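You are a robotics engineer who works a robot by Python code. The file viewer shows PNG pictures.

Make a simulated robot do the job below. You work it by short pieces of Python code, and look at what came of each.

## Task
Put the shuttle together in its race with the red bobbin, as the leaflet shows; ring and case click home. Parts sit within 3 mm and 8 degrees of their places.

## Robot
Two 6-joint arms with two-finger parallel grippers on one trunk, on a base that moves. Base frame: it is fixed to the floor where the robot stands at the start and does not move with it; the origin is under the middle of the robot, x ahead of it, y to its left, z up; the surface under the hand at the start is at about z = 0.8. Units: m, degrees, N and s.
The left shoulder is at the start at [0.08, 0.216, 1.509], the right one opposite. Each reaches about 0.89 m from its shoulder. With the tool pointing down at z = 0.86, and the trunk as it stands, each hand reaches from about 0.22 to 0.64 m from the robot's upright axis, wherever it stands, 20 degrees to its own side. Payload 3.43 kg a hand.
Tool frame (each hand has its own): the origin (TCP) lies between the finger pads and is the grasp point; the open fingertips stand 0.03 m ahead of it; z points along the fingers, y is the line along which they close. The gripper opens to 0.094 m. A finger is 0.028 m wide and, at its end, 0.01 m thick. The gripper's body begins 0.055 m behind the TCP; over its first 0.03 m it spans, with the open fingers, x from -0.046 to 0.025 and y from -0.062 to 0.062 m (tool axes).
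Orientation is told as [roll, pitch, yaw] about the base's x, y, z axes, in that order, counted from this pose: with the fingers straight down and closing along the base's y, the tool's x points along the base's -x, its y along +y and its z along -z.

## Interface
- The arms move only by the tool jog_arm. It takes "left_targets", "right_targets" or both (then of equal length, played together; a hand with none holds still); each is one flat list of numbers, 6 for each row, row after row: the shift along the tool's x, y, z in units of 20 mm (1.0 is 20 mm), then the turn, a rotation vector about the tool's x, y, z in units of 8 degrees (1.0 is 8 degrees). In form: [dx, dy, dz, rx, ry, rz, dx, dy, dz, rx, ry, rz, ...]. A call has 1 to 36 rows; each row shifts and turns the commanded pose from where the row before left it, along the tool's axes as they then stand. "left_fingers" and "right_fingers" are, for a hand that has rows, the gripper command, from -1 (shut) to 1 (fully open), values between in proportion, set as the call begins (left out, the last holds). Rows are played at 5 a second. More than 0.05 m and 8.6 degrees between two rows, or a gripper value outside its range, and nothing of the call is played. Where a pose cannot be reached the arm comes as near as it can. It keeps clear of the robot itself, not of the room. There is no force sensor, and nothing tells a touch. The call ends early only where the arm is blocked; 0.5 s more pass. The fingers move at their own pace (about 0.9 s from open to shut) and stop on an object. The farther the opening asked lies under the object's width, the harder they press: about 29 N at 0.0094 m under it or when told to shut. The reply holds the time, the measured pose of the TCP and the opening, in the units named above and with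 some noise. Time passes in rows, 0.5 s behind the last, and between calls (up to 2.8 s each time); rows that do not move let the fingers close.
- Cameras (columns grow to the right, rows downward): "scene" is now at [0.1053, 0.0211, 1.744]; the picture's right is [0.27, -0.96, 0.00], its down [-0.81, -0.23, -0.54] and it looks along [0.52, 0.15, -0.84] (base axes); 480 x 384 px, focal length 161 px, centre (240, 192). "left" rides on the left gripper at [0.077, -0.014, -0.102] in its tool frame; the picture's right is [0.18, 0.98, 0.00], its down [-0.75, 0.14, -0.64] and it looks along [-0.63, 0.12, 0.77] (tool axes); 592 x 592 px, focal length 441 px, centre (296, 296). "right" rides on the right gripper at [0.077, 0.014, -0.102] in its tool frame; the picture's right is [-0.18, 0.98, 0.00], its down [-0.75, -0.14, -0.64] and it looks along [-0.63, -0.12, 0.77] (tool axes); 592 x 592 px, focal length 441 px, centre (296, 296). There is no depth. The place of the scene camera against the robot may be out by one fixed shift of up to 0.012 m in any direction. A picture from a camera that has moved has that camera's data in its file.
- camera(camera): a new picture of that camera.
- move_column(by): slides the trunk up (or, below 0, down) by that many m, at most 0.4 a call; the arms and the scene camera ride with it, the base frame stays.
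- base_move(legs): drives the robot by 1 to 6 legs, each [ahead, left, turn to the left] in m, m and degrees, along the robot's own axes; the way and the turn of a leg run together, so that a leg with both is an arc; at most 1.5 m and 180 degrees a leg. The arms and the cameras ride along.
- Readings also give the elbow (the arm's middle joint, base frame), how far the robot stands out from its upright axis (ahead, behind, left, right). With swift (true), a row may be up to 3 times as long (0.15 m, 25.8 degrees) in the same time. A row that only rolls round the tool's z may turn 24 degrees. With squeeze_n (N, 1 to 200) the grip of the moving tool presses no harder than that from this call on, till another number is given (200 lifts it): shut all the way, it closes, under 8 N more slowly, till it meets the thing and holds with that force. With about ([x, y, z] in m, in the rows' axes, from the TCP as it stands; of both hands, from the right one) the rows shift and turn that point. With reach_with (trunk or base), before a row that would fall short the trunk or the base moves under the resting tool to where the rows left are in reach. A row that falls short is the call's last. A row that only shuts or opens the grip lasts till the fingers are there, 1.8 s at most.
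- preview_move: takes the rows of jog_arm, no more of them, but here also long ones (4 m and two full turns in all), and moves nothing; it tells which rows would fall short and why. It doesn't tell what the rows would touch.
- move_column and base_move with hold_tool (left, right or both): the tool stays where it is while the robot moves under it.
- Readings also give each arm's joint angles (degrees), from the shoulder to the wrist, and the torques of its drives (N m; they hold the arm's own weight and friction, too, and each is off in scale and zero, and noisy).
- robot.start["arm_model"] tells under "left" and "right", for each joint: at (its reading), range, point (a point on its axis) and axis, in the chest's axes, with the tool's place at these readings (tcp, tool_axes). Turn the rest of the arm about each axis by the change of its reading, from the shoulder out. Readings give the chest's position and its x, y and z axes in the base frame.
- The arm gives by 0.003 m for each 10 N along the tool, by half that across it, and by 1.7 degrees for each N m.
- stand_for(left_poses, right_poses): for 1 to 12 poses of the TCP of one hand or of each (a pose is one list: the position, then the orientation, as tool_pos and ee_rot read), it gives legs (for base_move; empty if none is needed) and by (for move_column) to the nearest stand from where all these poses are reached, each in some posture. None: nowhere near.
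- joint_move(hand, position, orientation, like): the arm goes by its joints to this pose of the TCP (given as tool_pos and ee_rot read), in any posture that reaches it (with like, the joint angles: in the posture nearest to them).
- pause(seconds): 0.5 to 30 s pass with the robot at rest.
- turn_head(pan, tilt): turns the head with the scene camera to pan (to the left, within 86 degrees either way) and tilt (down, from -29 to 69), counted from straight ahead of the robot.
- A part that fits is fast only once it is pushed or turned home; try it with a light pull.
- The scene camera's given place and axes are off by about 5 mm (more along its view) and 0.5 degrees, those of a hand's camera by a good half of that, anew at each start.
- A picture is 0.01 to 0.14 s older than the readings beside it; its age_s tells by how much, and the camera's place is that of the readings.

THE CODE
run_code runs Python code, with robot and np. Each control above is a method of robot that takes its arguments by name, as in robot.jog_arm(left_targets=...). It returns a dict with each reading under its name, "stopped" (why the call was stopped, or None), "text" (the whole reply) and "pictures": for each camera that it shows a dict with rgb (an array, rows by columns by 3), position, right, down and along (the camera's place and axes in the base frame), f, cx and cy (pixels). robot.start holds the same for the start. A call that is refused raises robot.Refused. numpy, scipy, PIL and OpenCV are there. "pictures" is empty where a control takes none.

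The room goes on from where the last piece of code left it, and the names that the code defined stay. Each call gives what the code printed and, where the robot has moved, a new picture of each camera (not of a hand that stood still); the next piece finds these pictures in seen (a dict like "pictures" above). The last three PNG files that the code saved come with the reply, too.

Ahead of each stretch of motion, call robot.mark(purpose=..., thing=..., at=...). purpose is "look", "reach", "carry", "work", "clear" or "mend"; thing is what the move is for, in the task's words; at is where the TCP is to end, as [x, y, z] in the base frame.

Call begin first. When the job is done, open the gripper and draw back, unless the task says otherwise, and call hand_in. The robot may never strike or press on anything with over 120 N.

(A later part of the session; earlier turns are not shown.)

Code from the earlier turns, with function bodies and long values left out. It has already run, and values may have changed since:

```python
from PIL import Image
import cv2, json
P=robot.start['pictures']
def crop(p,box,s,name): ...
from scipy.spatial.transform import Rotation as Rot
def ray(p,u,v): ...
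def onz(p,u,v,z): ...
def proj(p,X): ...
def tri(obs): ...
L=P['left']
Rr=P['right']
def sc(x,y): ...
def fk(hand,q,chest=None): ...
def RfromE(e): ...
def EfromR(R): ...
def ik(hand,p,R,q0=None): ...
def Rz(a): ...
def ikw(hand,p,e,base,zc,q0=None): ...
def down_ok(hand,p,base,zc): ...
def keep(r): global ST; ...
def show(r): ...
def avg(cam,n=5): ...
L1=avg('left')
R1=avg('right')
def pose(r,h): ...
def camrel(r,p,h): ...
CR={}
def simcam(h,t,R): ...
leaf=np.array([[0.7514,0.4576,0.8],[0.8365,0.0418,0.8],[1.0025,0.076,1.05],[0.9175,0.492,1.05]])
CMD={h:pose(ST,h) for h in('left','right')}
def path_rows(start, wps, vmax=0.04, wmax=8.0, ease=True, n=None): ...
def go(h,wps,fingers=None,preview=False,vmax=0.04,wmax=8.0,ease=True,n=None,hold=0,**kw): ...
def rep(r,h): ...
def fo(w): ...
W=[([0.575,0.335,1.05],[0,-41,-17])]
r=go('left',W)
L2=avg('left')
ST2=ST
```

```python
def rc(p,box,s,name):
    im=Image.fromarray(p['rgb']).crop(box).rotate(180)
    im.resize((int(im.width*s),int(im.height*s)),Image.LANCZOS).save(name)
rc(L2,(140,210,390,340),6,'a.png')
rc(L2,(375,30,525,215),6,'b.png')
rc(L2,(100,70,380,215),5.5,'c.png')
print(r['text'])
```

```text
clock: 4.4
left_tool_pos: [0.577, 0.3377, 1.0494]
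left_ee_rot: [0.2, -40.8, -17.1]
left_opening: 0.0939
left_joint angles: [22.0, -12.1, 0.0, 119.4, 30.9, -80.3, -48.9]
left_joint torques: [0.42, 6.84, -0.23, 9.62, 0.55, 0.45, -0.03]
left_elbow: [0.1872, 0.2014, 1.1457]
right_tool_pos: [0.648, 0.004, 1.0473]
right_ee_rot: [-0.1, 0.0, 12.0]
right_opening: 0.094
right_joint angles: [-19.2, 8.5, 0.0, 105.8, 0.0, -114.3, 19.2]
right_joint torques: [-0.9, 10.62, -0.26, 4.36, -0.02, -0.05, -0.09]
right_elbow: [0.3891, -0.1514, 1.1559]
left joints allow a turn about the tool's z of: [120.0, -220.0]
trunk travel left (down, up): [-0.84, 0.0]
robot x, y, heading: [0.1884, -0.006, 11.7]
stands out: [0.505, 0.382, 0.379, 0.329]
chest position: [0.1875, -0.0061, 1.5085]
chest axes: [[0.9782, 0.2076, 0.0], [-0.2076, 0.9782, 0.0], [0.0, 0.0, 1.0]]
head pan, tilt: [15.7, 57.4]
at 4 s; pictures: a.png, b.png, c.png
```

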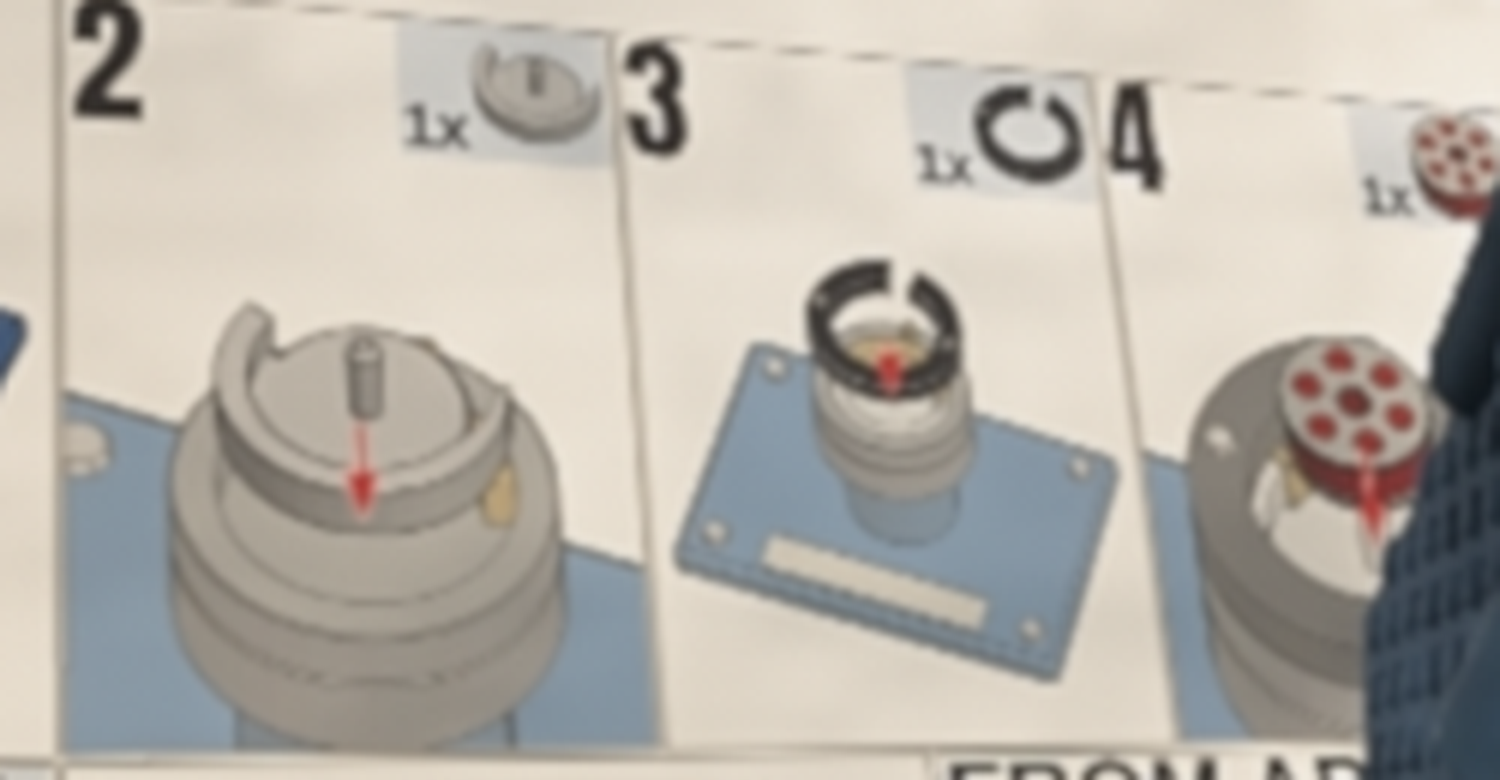

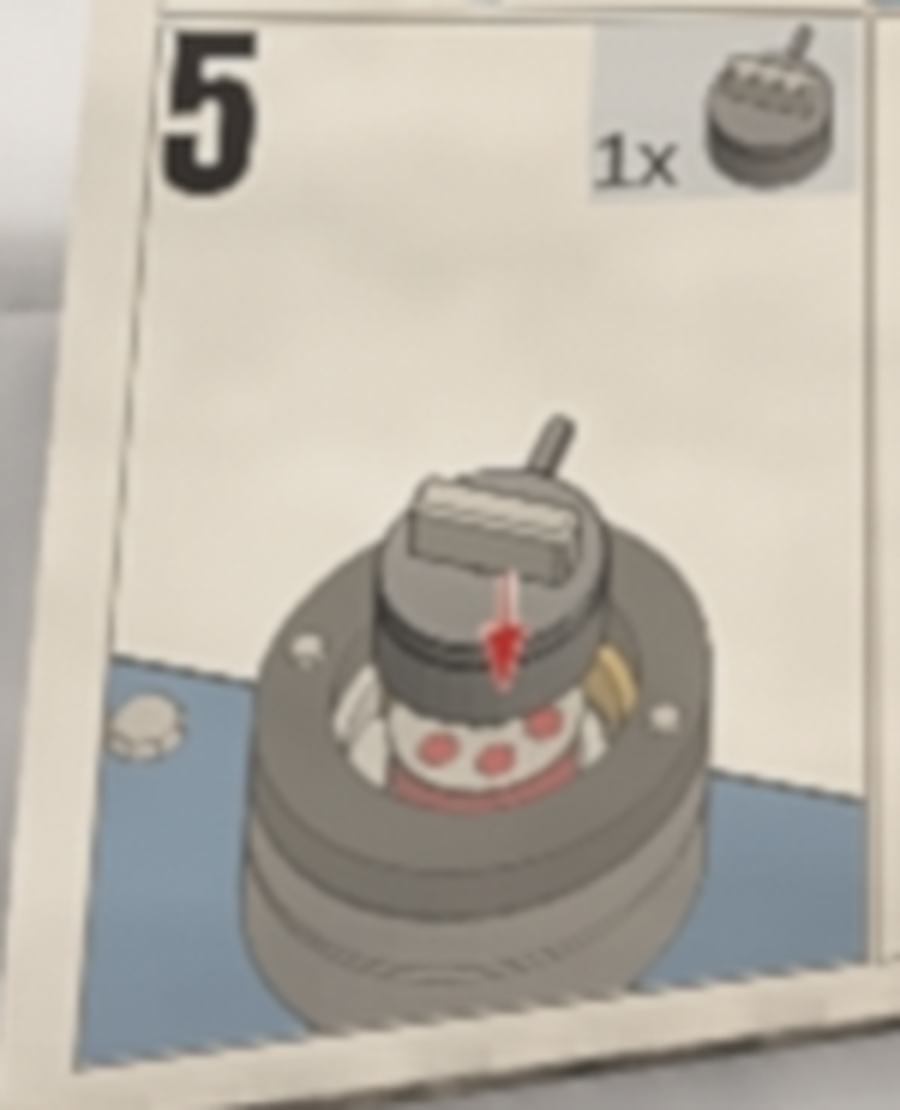

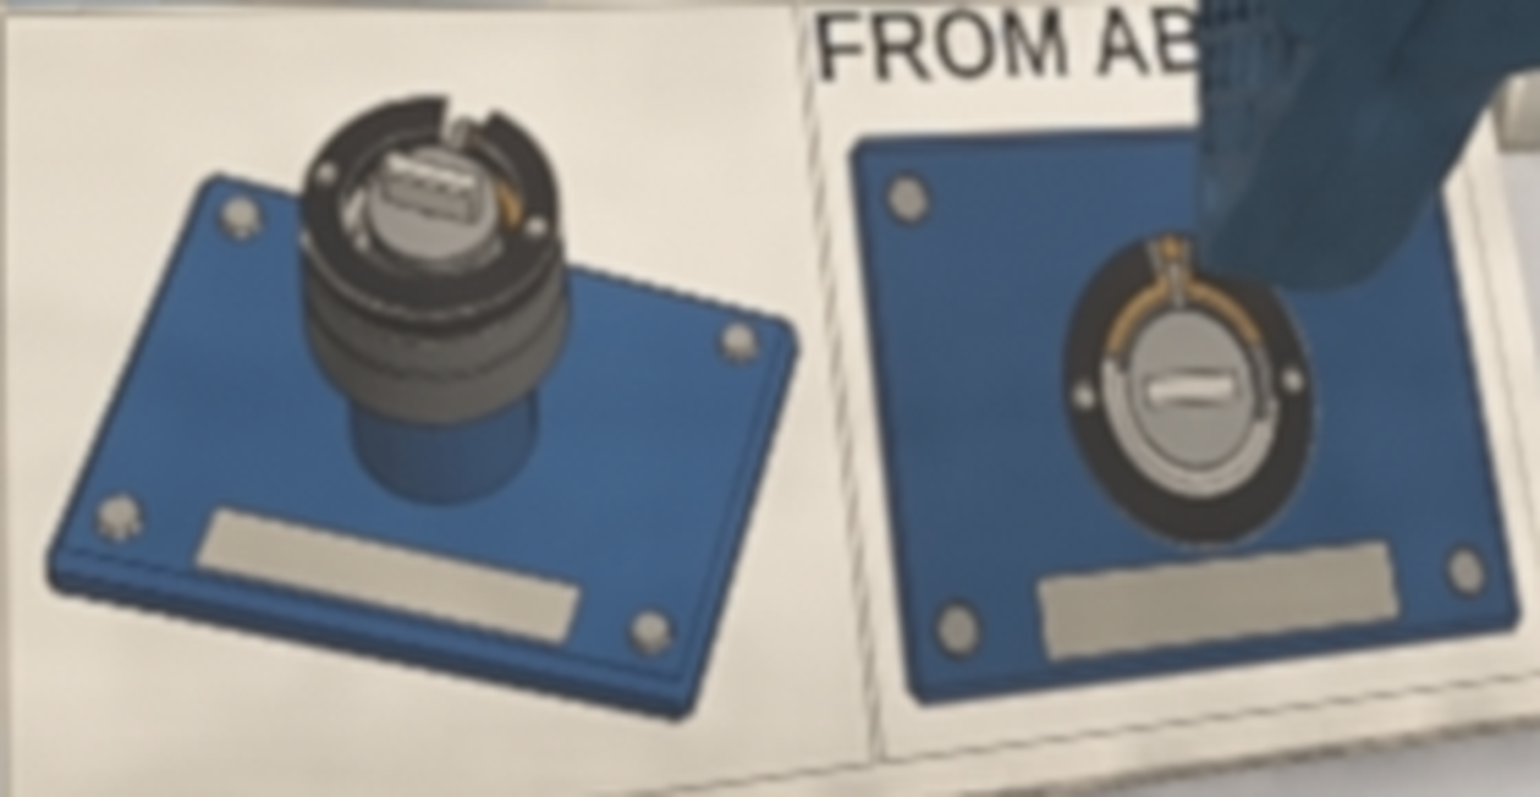

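```python
R2=avg('right')
for p in (R1,R2): print(p['position'],p['right'],p['down'],p['along'])
print(camrel(ST,L2,'left'),camrel(ST,R2,'right'))
c=robot.camera(camera='right');print({k:v for k,v in c.items() if k!='pictures'})
def top(p,c,z,half=0.04,res=10,grid=True,yaw=0):
    # top view: up = +x (turned by yaw), left = +y ; res px per mm
    n=int(2*half*1000*res); a=(n/2-0.5-np.arange(n))/res/1000
    A,B=np.meshgrid(a,a,indexing='ij'); cs,sn=np.cos(np.radians(yaw)),np.sin(np.radians(yaw))
    X=np.stack([c[0]+cs*A-sn*B,c[1]+sn*A+cs*B,np.full_like(A,z)],-1)
    uv=(proj(p,X)-0.5).astype(np.float32)
    im=cv2.remap(p['rgb'],uv[...,0],uv[...,1],cv2.INTER_CUBIC)
    if grid:
        ov=im.copy()
        for k in range(-int(half*100),int(half*100)+1):
            x=int(n/2+k*10*res);col=(255,0,0) if k==0 else (255,255,0)
            cv2.line(ov,(x,0),(x,n),col,1);cv2.line(ov,(0,x),(n,x),col,1)
        im=cv2.addWeighted(im,.6,ov,.4,0)
    return im
def sv(ims,name): Image.fromarray(np.hstack(ims) if isinstance(ims,list) else ims).save(name)
sv([top(L,[0.6173,0.3385],0.814,0.03,12),top(L1,[0.6173,0.3385],0.814,0.03,12)],'a.png')
sv([top(Rr,[0.654,-0.022],0.864,0.04,9),top(R1,[0.654,-0.022],0.864,0.04,9)],'b.png')
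# leaflet top panel through the plate's screws
src=np.array([[380-908/5.5,215-200/5.5],[380-958/5.5,215-630/5.5],[380-1466/5.5,215-572/5.5]])
print(src)
```

```text
[0.5682 0.     1.1508] [-0.0237  0.9997  0.0009] [0.7651 0.0176 0.6436] [ 0.6435  0.0159 -0.7653]
[0.5693 0.0012 1.1495] [-0.0233  0.9997  0.0005] [0.7666 0.0175 0.6418] [ 0.6417  0.0154 -0.7668]
(array([ 0.0767, -0.0162, -0.1032]), array([[ 0.1831, -0.7539, -0.6309],
       [ 0.9832,  0.1397,  0.1183],
       [-0.001 , -0.6419,  0.7668]])) (array([ 0.0776,  0.0134, -0.1022]), array([[-0.1851, -0.7535, -0.6309],
       [ 0.9827, -0.1434, -0.117 ],
       [-0.0022, -0.6416,  0.767 ]]))
{'stopped': None, 'text': 'taken', 'taken': ''}
[[214.9091 178.6364]
 [205.8182 100.4545]
 [113.4545 111.    ]]
at 4 s; pictures: a.png, b.png
```

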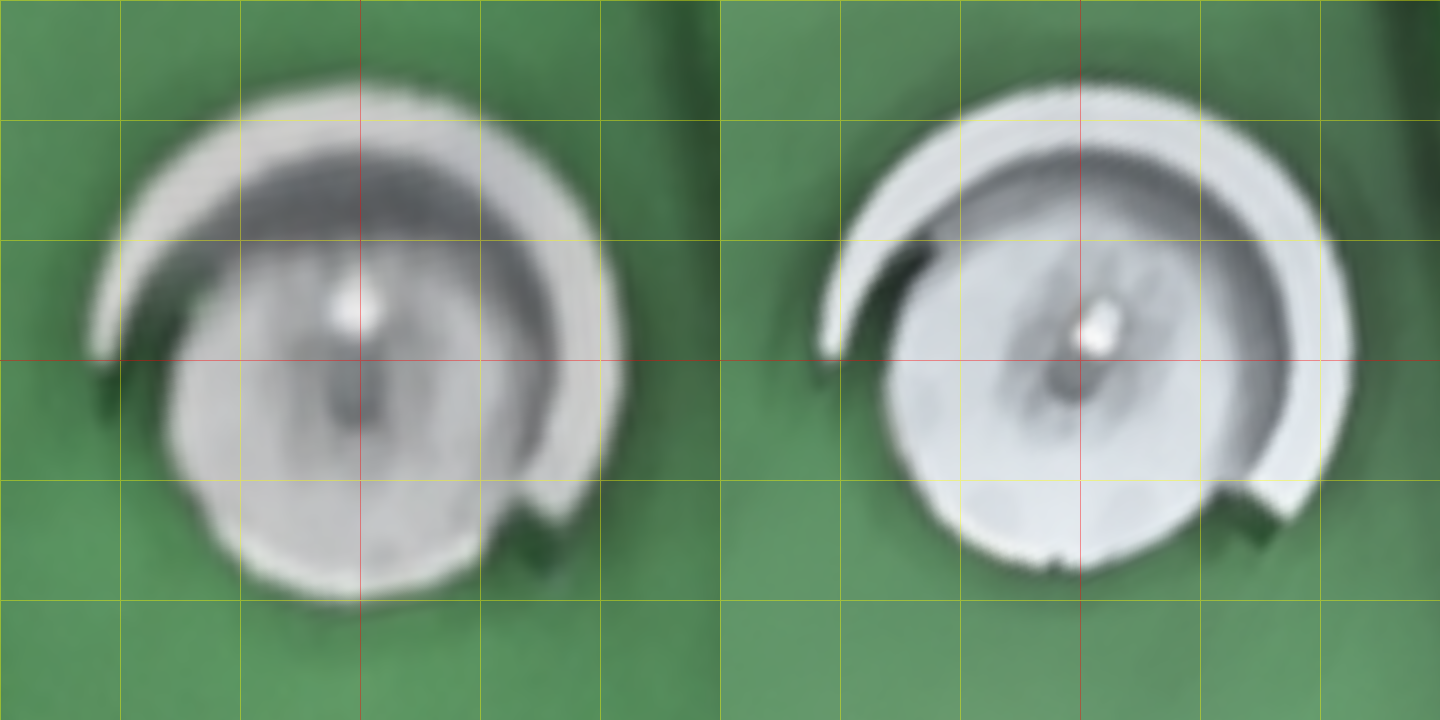

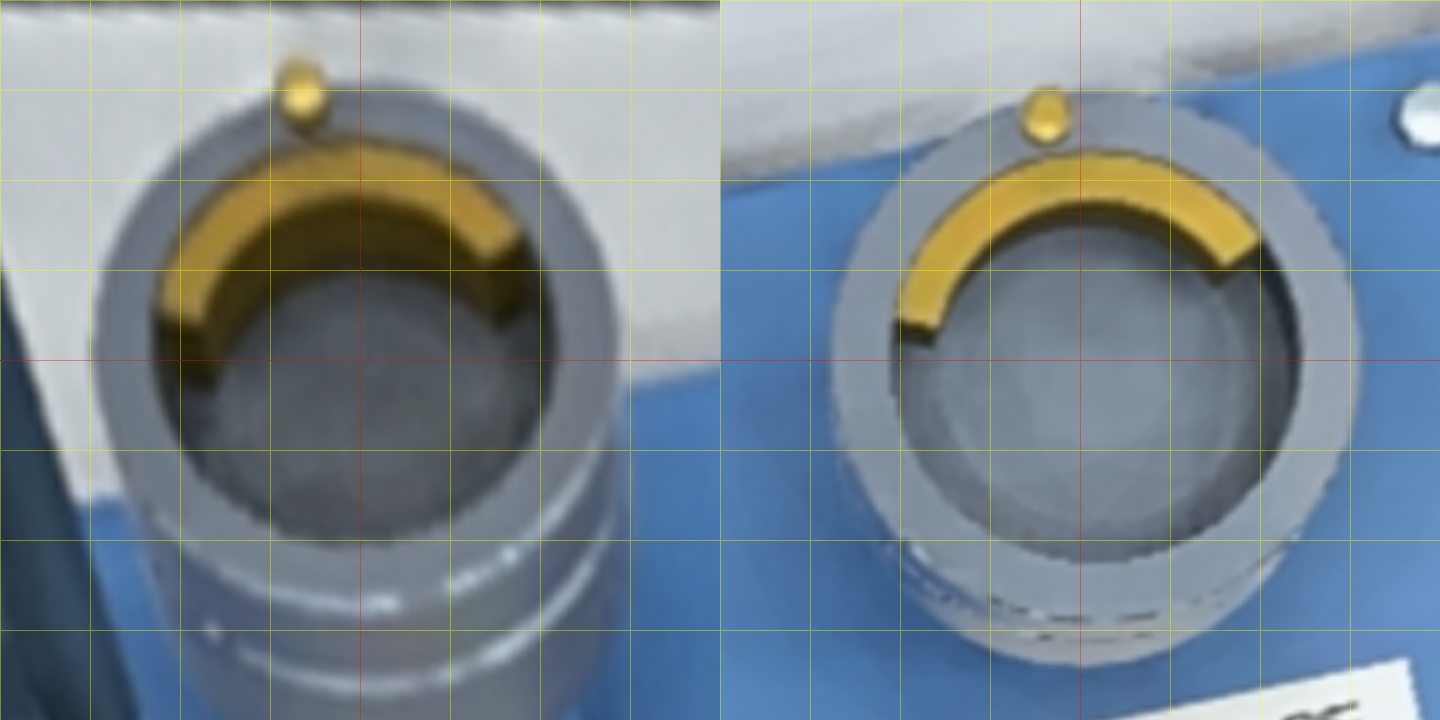

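```python
sv([top(L,[0.62,0.35],0.814,0.07,5),top(L1,[0.62,0.35],0.814,0.07,5)],'a.png')
crop(L2,(0,140,200,360),5,'b.png')
crop(L1,(395,195,592,410),5,'c.png')
```

```text
at 4 s; pictures: a.png, b.png, c.png
```

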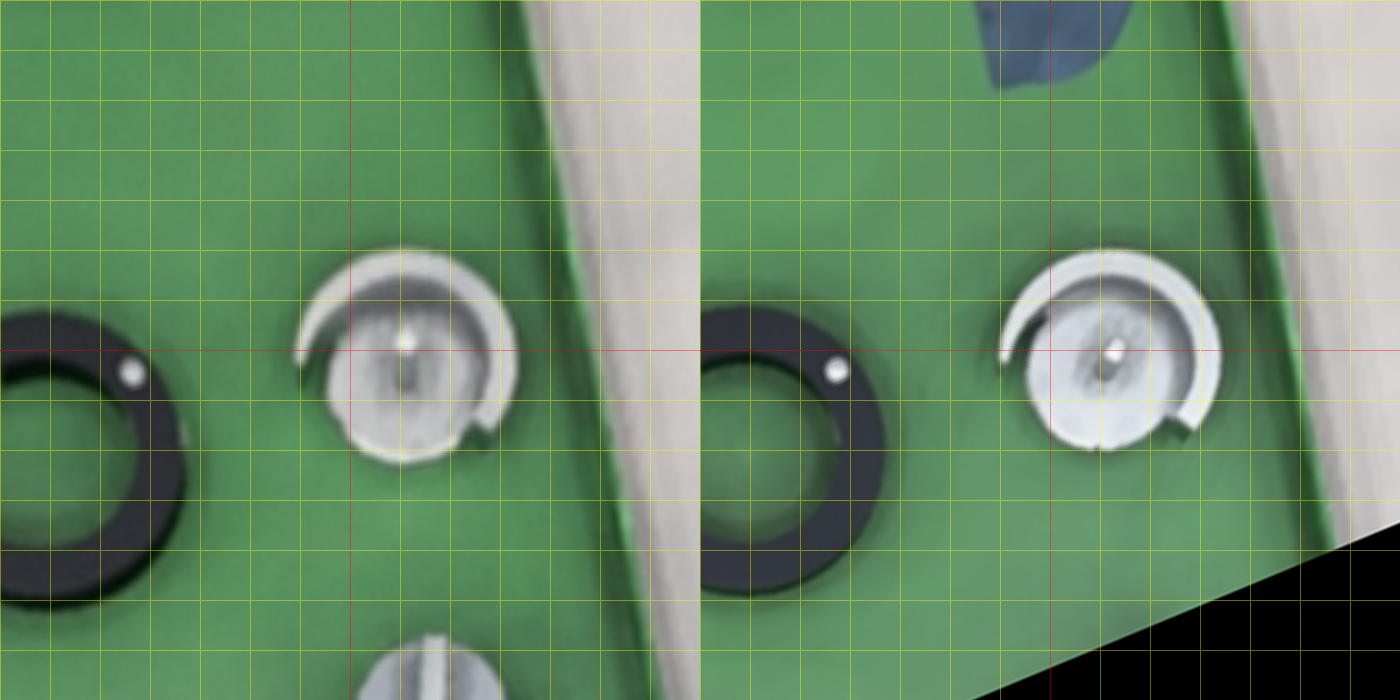

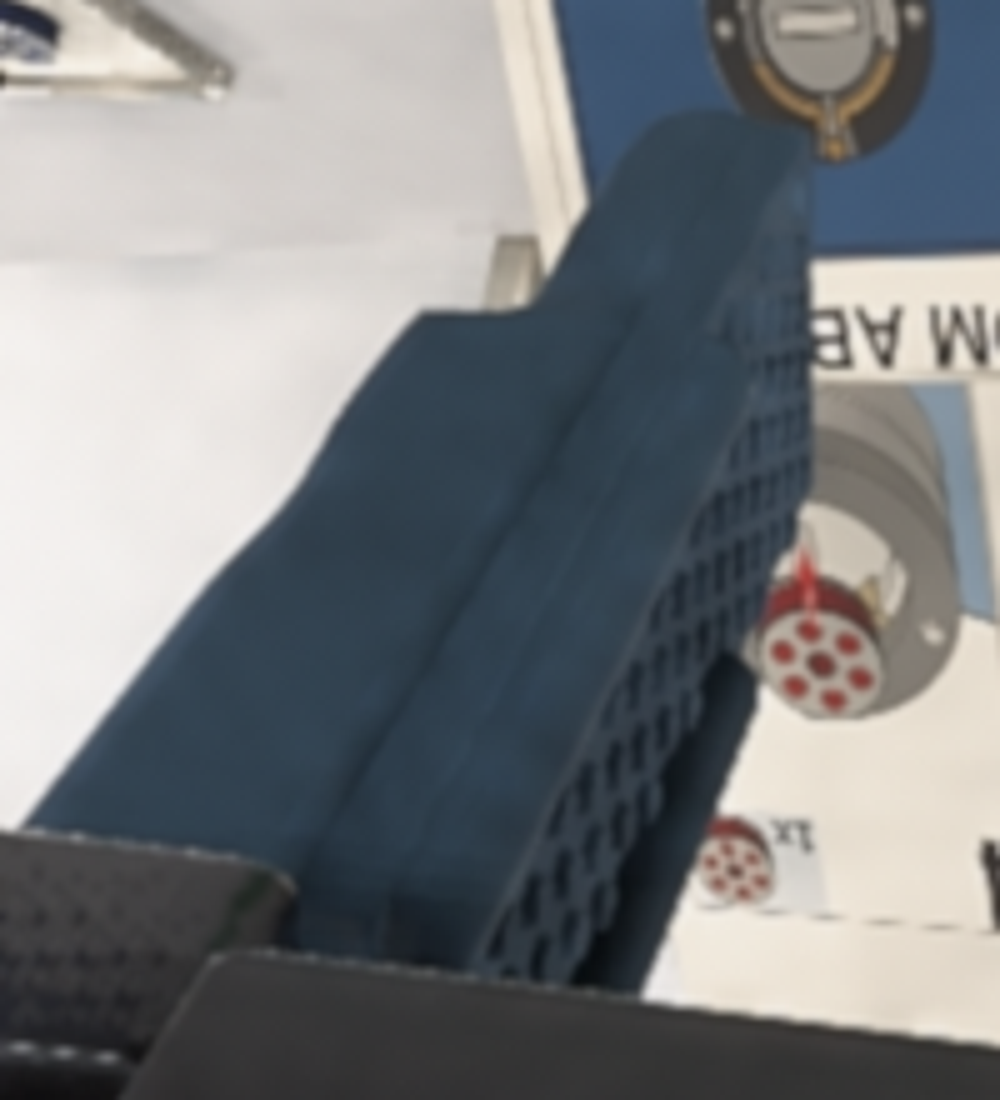

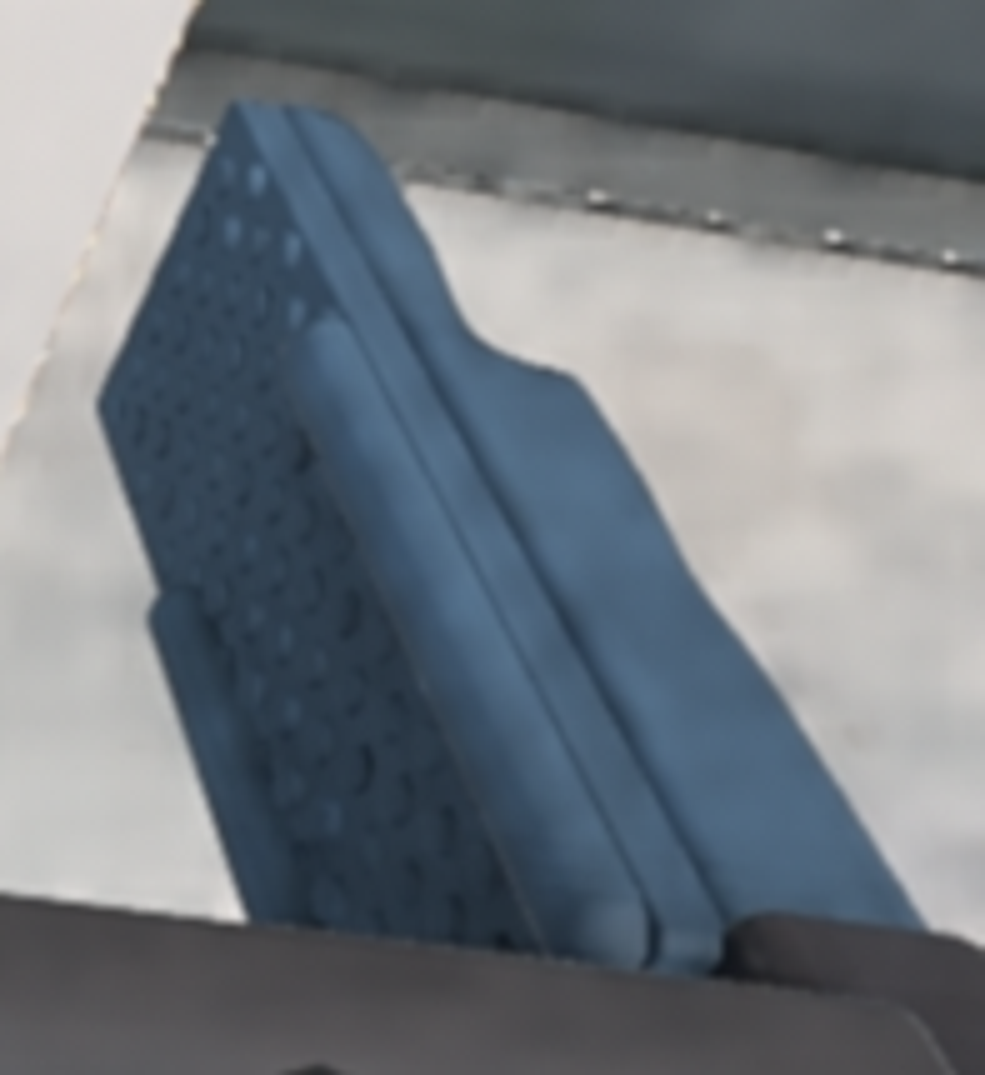

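```python
def go2(wl,wr,fl=None,fr=None,preview=False,vmax=0.04,wmax=8.0,**kw):
    cv=lambda w:[(p,RfromE(e) if np.shape(e)==(3,) else e) for p,e in w]
    wl,wr=cv(wl),cv(wr)
    n=max(len(path_rows(CMD['left'],wl,vmax,wmax)[0]),len(path_rows(CMD['right'],wr,vmax,wmax)[0]))
    a,ea=path_rows(CMD['left'],wl,vmax,wmax,n=n);b,eb=path_rows(CMD['right'],wr,vmax,wmax,n=n)
    A=dict(left_targets=a.ravel().tolist(),right_targets=b.ravel().tolist())
    if preview:
        r=robot.preview_move(**A);print(n,r['text']);return r
    if fl is not None:A['left_fingers']=fl
    if fr is not None:A['right_fingers']=fr
    r=keep(robot.jog_arm(**A,**kw));CMD['left']=ea;CMD['right']=eb;rep(r,'left');rep(r,'right');return r
BASE=(0.187,-0.006,11.95)
RACE=np.array([0.6545,-0.023,0.864])
for t,e in [([0.595,-0.165,0.985],[0,-30,75]),([0.59,-0.17,0.98],[0,-28,72]),([0.58,-0.16,0.98],[0,-28,66])]:
    c=simcam('right',np.array(t),RfromE(e));print(c['position'],np.linalg.norm(c['position']-RACE),proj(c,RACE),proj(c,RACE+[0,0,0.04]),ikw('right',t,e,BASE,1.508))
print(ikw('left',[0.6173,0.3385,0.9],[0,0,71.5],BASE,1.508),ikw('left',[0.6545,-0.023,0.9],[0,0,-78.5],BASE,1.508),ikw('left',[0.6545,-0.023,0.95],[0,0,-78.5],BASE,1.508))
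WL=[([0.6173,0.3385,0.902],[0,0,71.5])];WR=[([0.59,-0.17,0.98],[0,-28,72])]
go2(WL,WR,preview=True)
```

```text
[ 0.5526 -0.2752  1.0354] 0.3214988155956555 [287.7528 203.9363] [292.9033 254.3759] (array([ 25.7267, -14.1742,   0.    , 113.4774,  30.2717, -97.4408, -84.2658]), np.float64(2.4366192923489466e-09))
[ 0.5425 -0.2761  1.0345] 0.3250562824194788 [298.2084 223.4554] [303.4409 272.9873] (array([ 25.6268, -15.5573,   0.    , 114.3378,  28.0641, -95.73  , -82.0601]), np.float64(3.7231493420223713e-10))
[ 0.5216 -0.2605  1.0345] 0.3211438277015822 [302.1785 219.5769] [307.6871 269.6274] (array([ 23.5295, -19.0966,   0.    , 117.073 ,  27.2956, -91.2927, -75.3278]), np.float64(8.187929697296742e-13))
(array([  4.4755,   9.8402,   0.    ,  77.3402,   0.0076, -87.1968,  55.0743]), np.float64(1.3912425110581572e-15)) (array([-41.3283,  26.0831,   0.    ,  53.4521,   0.0151, -79.5446, -49.1241]), np.float64(2.492223714420409e-15)) (array([-41.3273,  23.8837,   0.    ,  66.1359,   0.0145, -90.029 , -49.1225]), np.float64(3.5784148585499305e-12))
13 every row is in reach
at 4 s; pictures: scene
```

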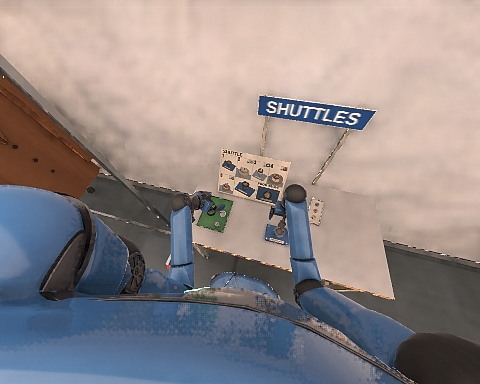

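```python
CMD['left']=(CMD['left'][0]+[0.001,0.0012,0],CMD['left'][1])
CMD['right']=(np.array([0.6468,0.0038,1.048]),RfromE([-0.05,-0.03,12.0]))
robot.mark(purpose='reach',thing='hook',at=WL[0][0])
r=go2(WL,WR,fl=fo(0.026))
V={}
def snap(name,cams=('left',)):
    for c in cams:
        p=avg(c); p['cmd']=CMD[c]; p['meas']=pose(ST,c); p['open']=ST[c+'_opening']; p['q']=ST[c+'_joint angles']; p['hand']=c; V[name+c[0]]=p
snap('h1',('left','right'))
crop(V['h1l'],(200,70,420,300),4.5,'a.png')
crop(V['h1r'],(200,140,420,330),5,'b.png')
```

```text
left t=7.5 stopped None pos [0.6168 0.339  0.9003] rot [0.3, 0.4, 71.5] open 0.0259 err mm [-0.5  0.5 -1.7] deg [-0.3  0.4 -0. ]
   q [4.5, 9.9, 0.0, 77.3, 0.1, -87.6, 55.1] tau [0.75, 12.75, -0.38, 9.14, 0.06, -0.04, -0.14] chest [0.188, -0.006, 1.5085] base [0.1885, -0.006, 11.7]
right t=7.5 stopped None pos [ 0.5889 -0.1675  0.9794] rot [0.1, -28.3, 72.0] open 0.094 err mm [-1.1  2.5 -0.6] deg [ 0.3 -0.   0. ]
   q [25.8, -15.7, 0.0, 114.2, 28.3, -95.5, -82.2] tau [-1.31, 4.06, -0.24, 4.55, 0.52, -0.01, -0.05] chest [0.188, -0.006, 1.5085] base [0.1885, -0.006, 11.7]
at 7 s; pictures: scene, right, left, a.png, b.png
```

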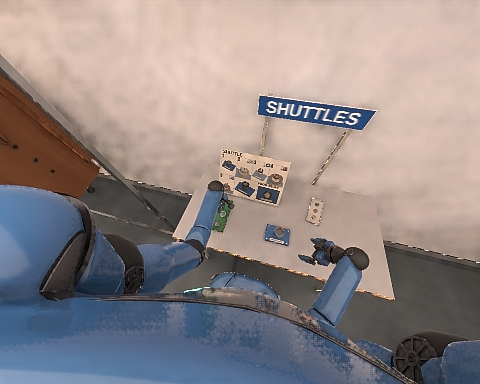

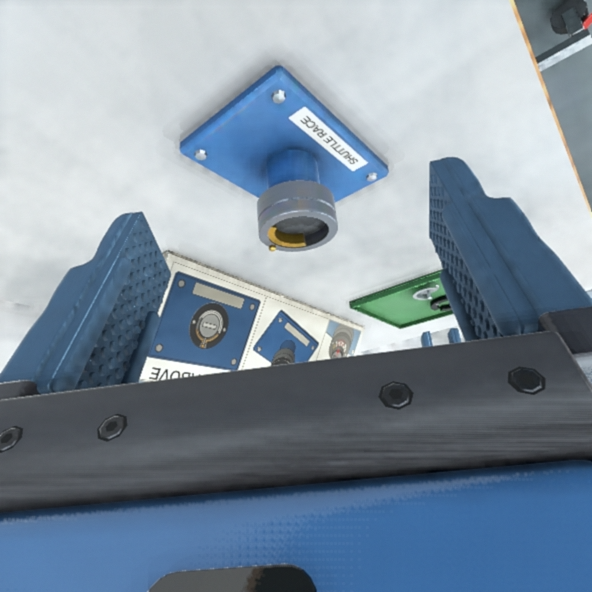

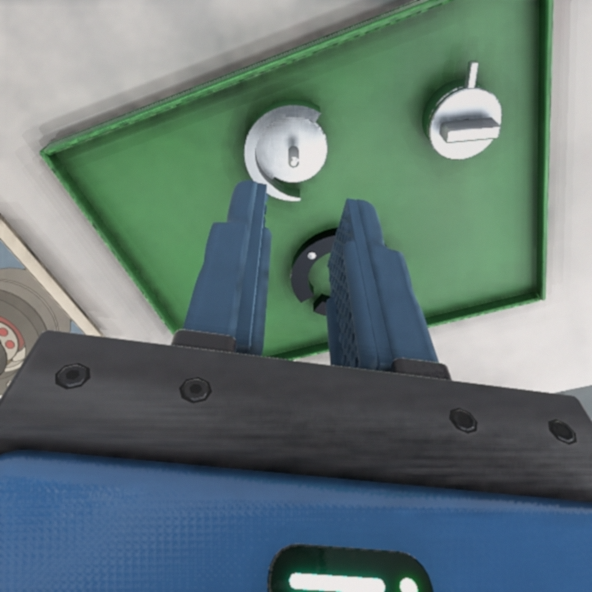

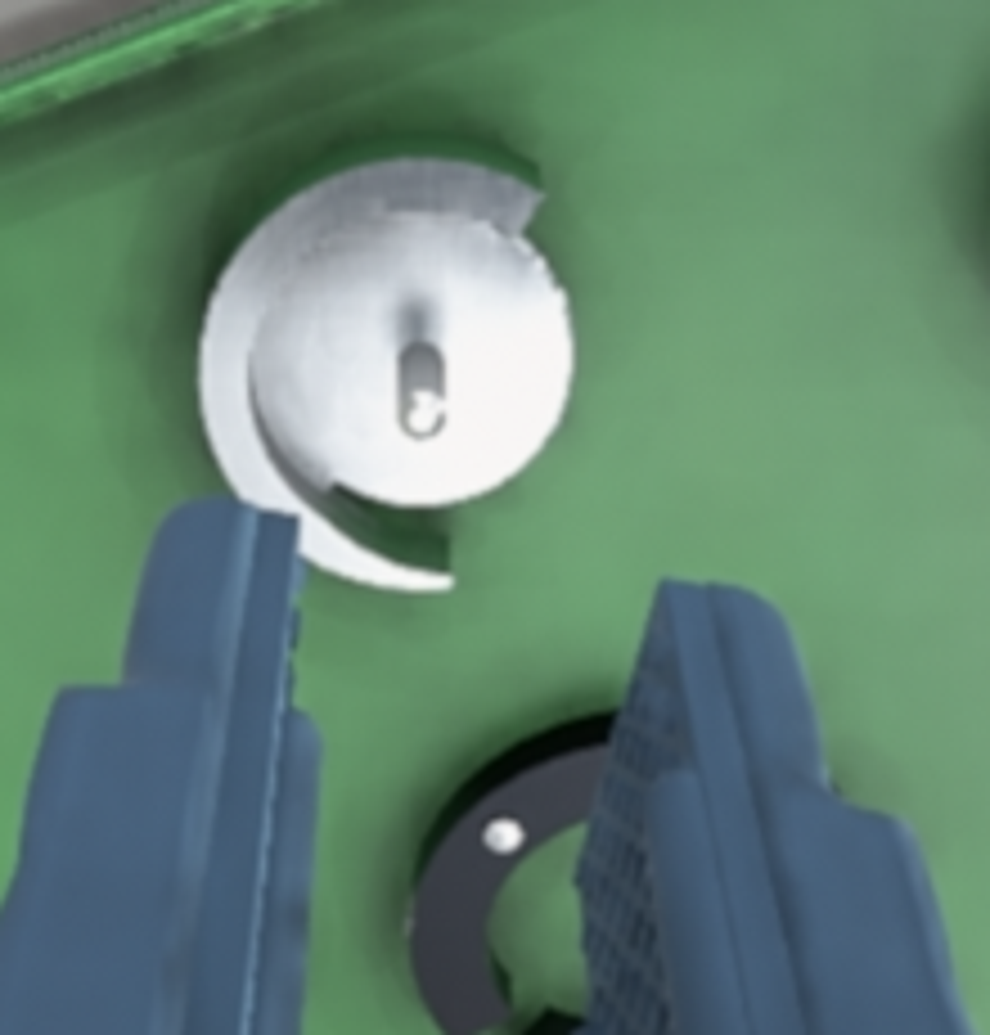

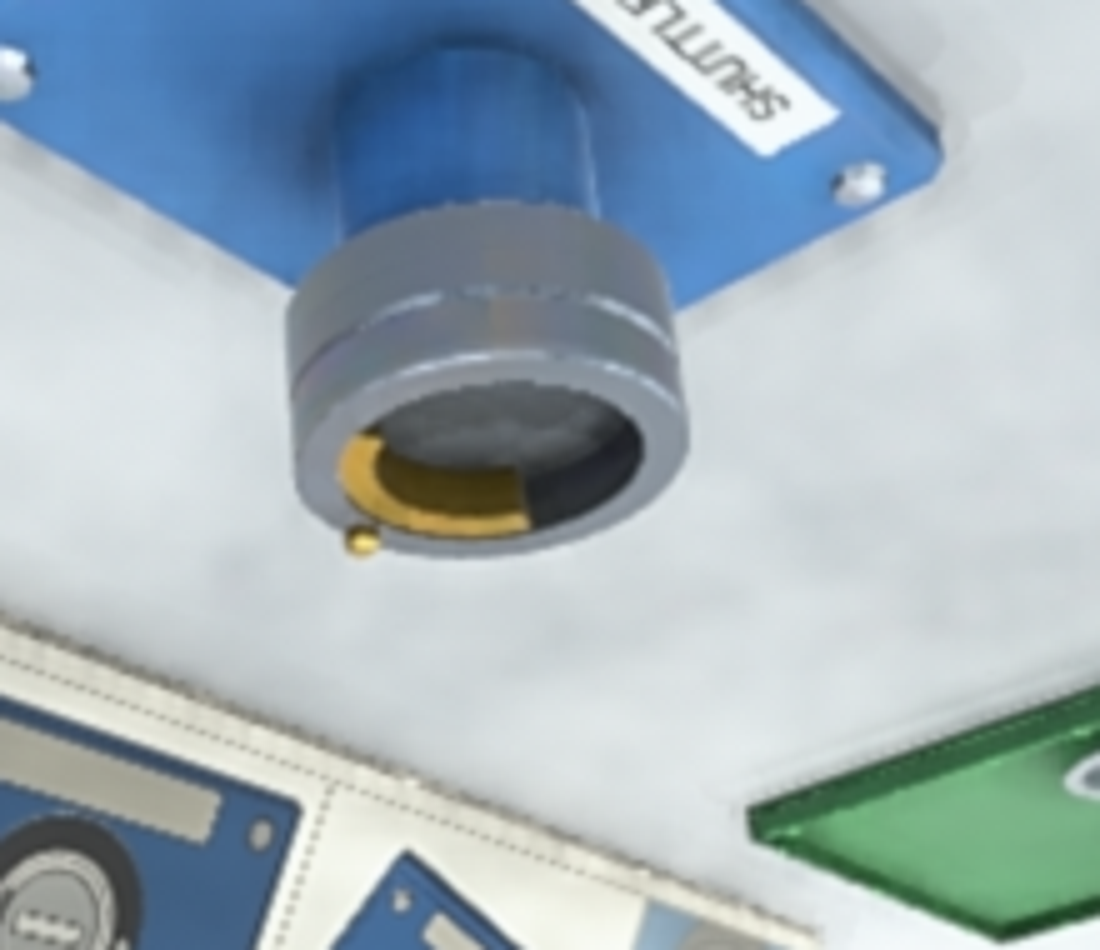

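```python
from PIL import ImageDraw
def tiles(items,name,h=12,s=12,cols=5):
    # items: (pic,u,v,label): zoomed tiles centred on (u,v), with a cross there
    T=[]
    for p,u,v,lab in items:
        n=2*h*s;a=(np.arange(n)+.5)/s-h
        mx,my=np.meshgrid((u+a-.5).astype(np.float32),(v+a-.5).astype(np.float32))
        im=Image.fromarray(cv2.remap(p['rgb'],mx,my,cv2.INTER_CUBIC));d=ImageDraw.Draw(im);c=n//2
        for k in range(-h+2,h,2):
            d.line([(c+k*s,c-2),(c+k*s,c+2)],fill='red');d.line([(c-2,c+k*s),(c+2,c+k*s)],fill='red')
        d.text((3,3),'%s %.1f %.1f'%(lab,u,v),fill=(255,0,255));T.append(np.array(im))
    while len(T)%cols:T.append(np.zeros_like(T[0]))
    Image.fromarray(np.vstack([np.hstack(T[i:i+cols]) for i in range(0,len(T),cols)])).save(name)
V['L0']=dict(L,hand='left',meas=pose(robot.start,'left'));V['R0']=dict(Rr,hand='right',meas=pose(robot.start,'right'))
V['L1']=dict(L1,hand='left',meas=(np.array([0.5687,0.4344,1.0489]),RfromE([0,-0.1,12.1])));V['R1']=dict(R1,hand='right',meas=(np.array([0.6469,0.0038,1.048]),RfromE([-0.1,-0.05,12.0])))
V['L2']=dict(L2,hand='left',meas=pose(ST2,'left'))
H=V['h1l']
FL=[(H,266.4,184.7,'a'),(H,347.6,198.7,'b'),(H,328,266,'c'),(L2,162,167,'d'),(L2,162.4,238,'e'),(L1,442.4,215.2,'f'),(L1,414.8,276,'g'),(L1,162,167,'d')]
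tiles(FL+[(H,293.8,161.5,'stud'),(H,311.8,255.5,'dot'),(H,320.8,113,'blunt'),(H,300.5,199,'tip'),(H,41,152,'tray'),(H,545,298,'tray'),(H,475,64,'fing')],'a.png')
tiles([(L,249.2,251.8,'stud'),(L1,142.8,89.7,'stud'),(L,308.8,255.5,'dot1'),(L1,219.3,115.2,'dot1'),(L,356.8,234.2,'dot2'),(L1,281,95.7,'dot2'),(L,222,331,'tray'),(L,378,330,'tray'),(L1,293,239,'tray'),(L,408,125,'tray'),(L,232.5,232.8,'blunt'),(L1,123.5,57,'blunt'),(L,273,251.5,'tip'),(L1,174,98.5,'tip'),(L,223.5,170,'fing')],'b.png')
crop(H,(410,50,520,170),8,'c.png')
```

```text
at 7 s; pictures: a.png, b.png, c.png
```

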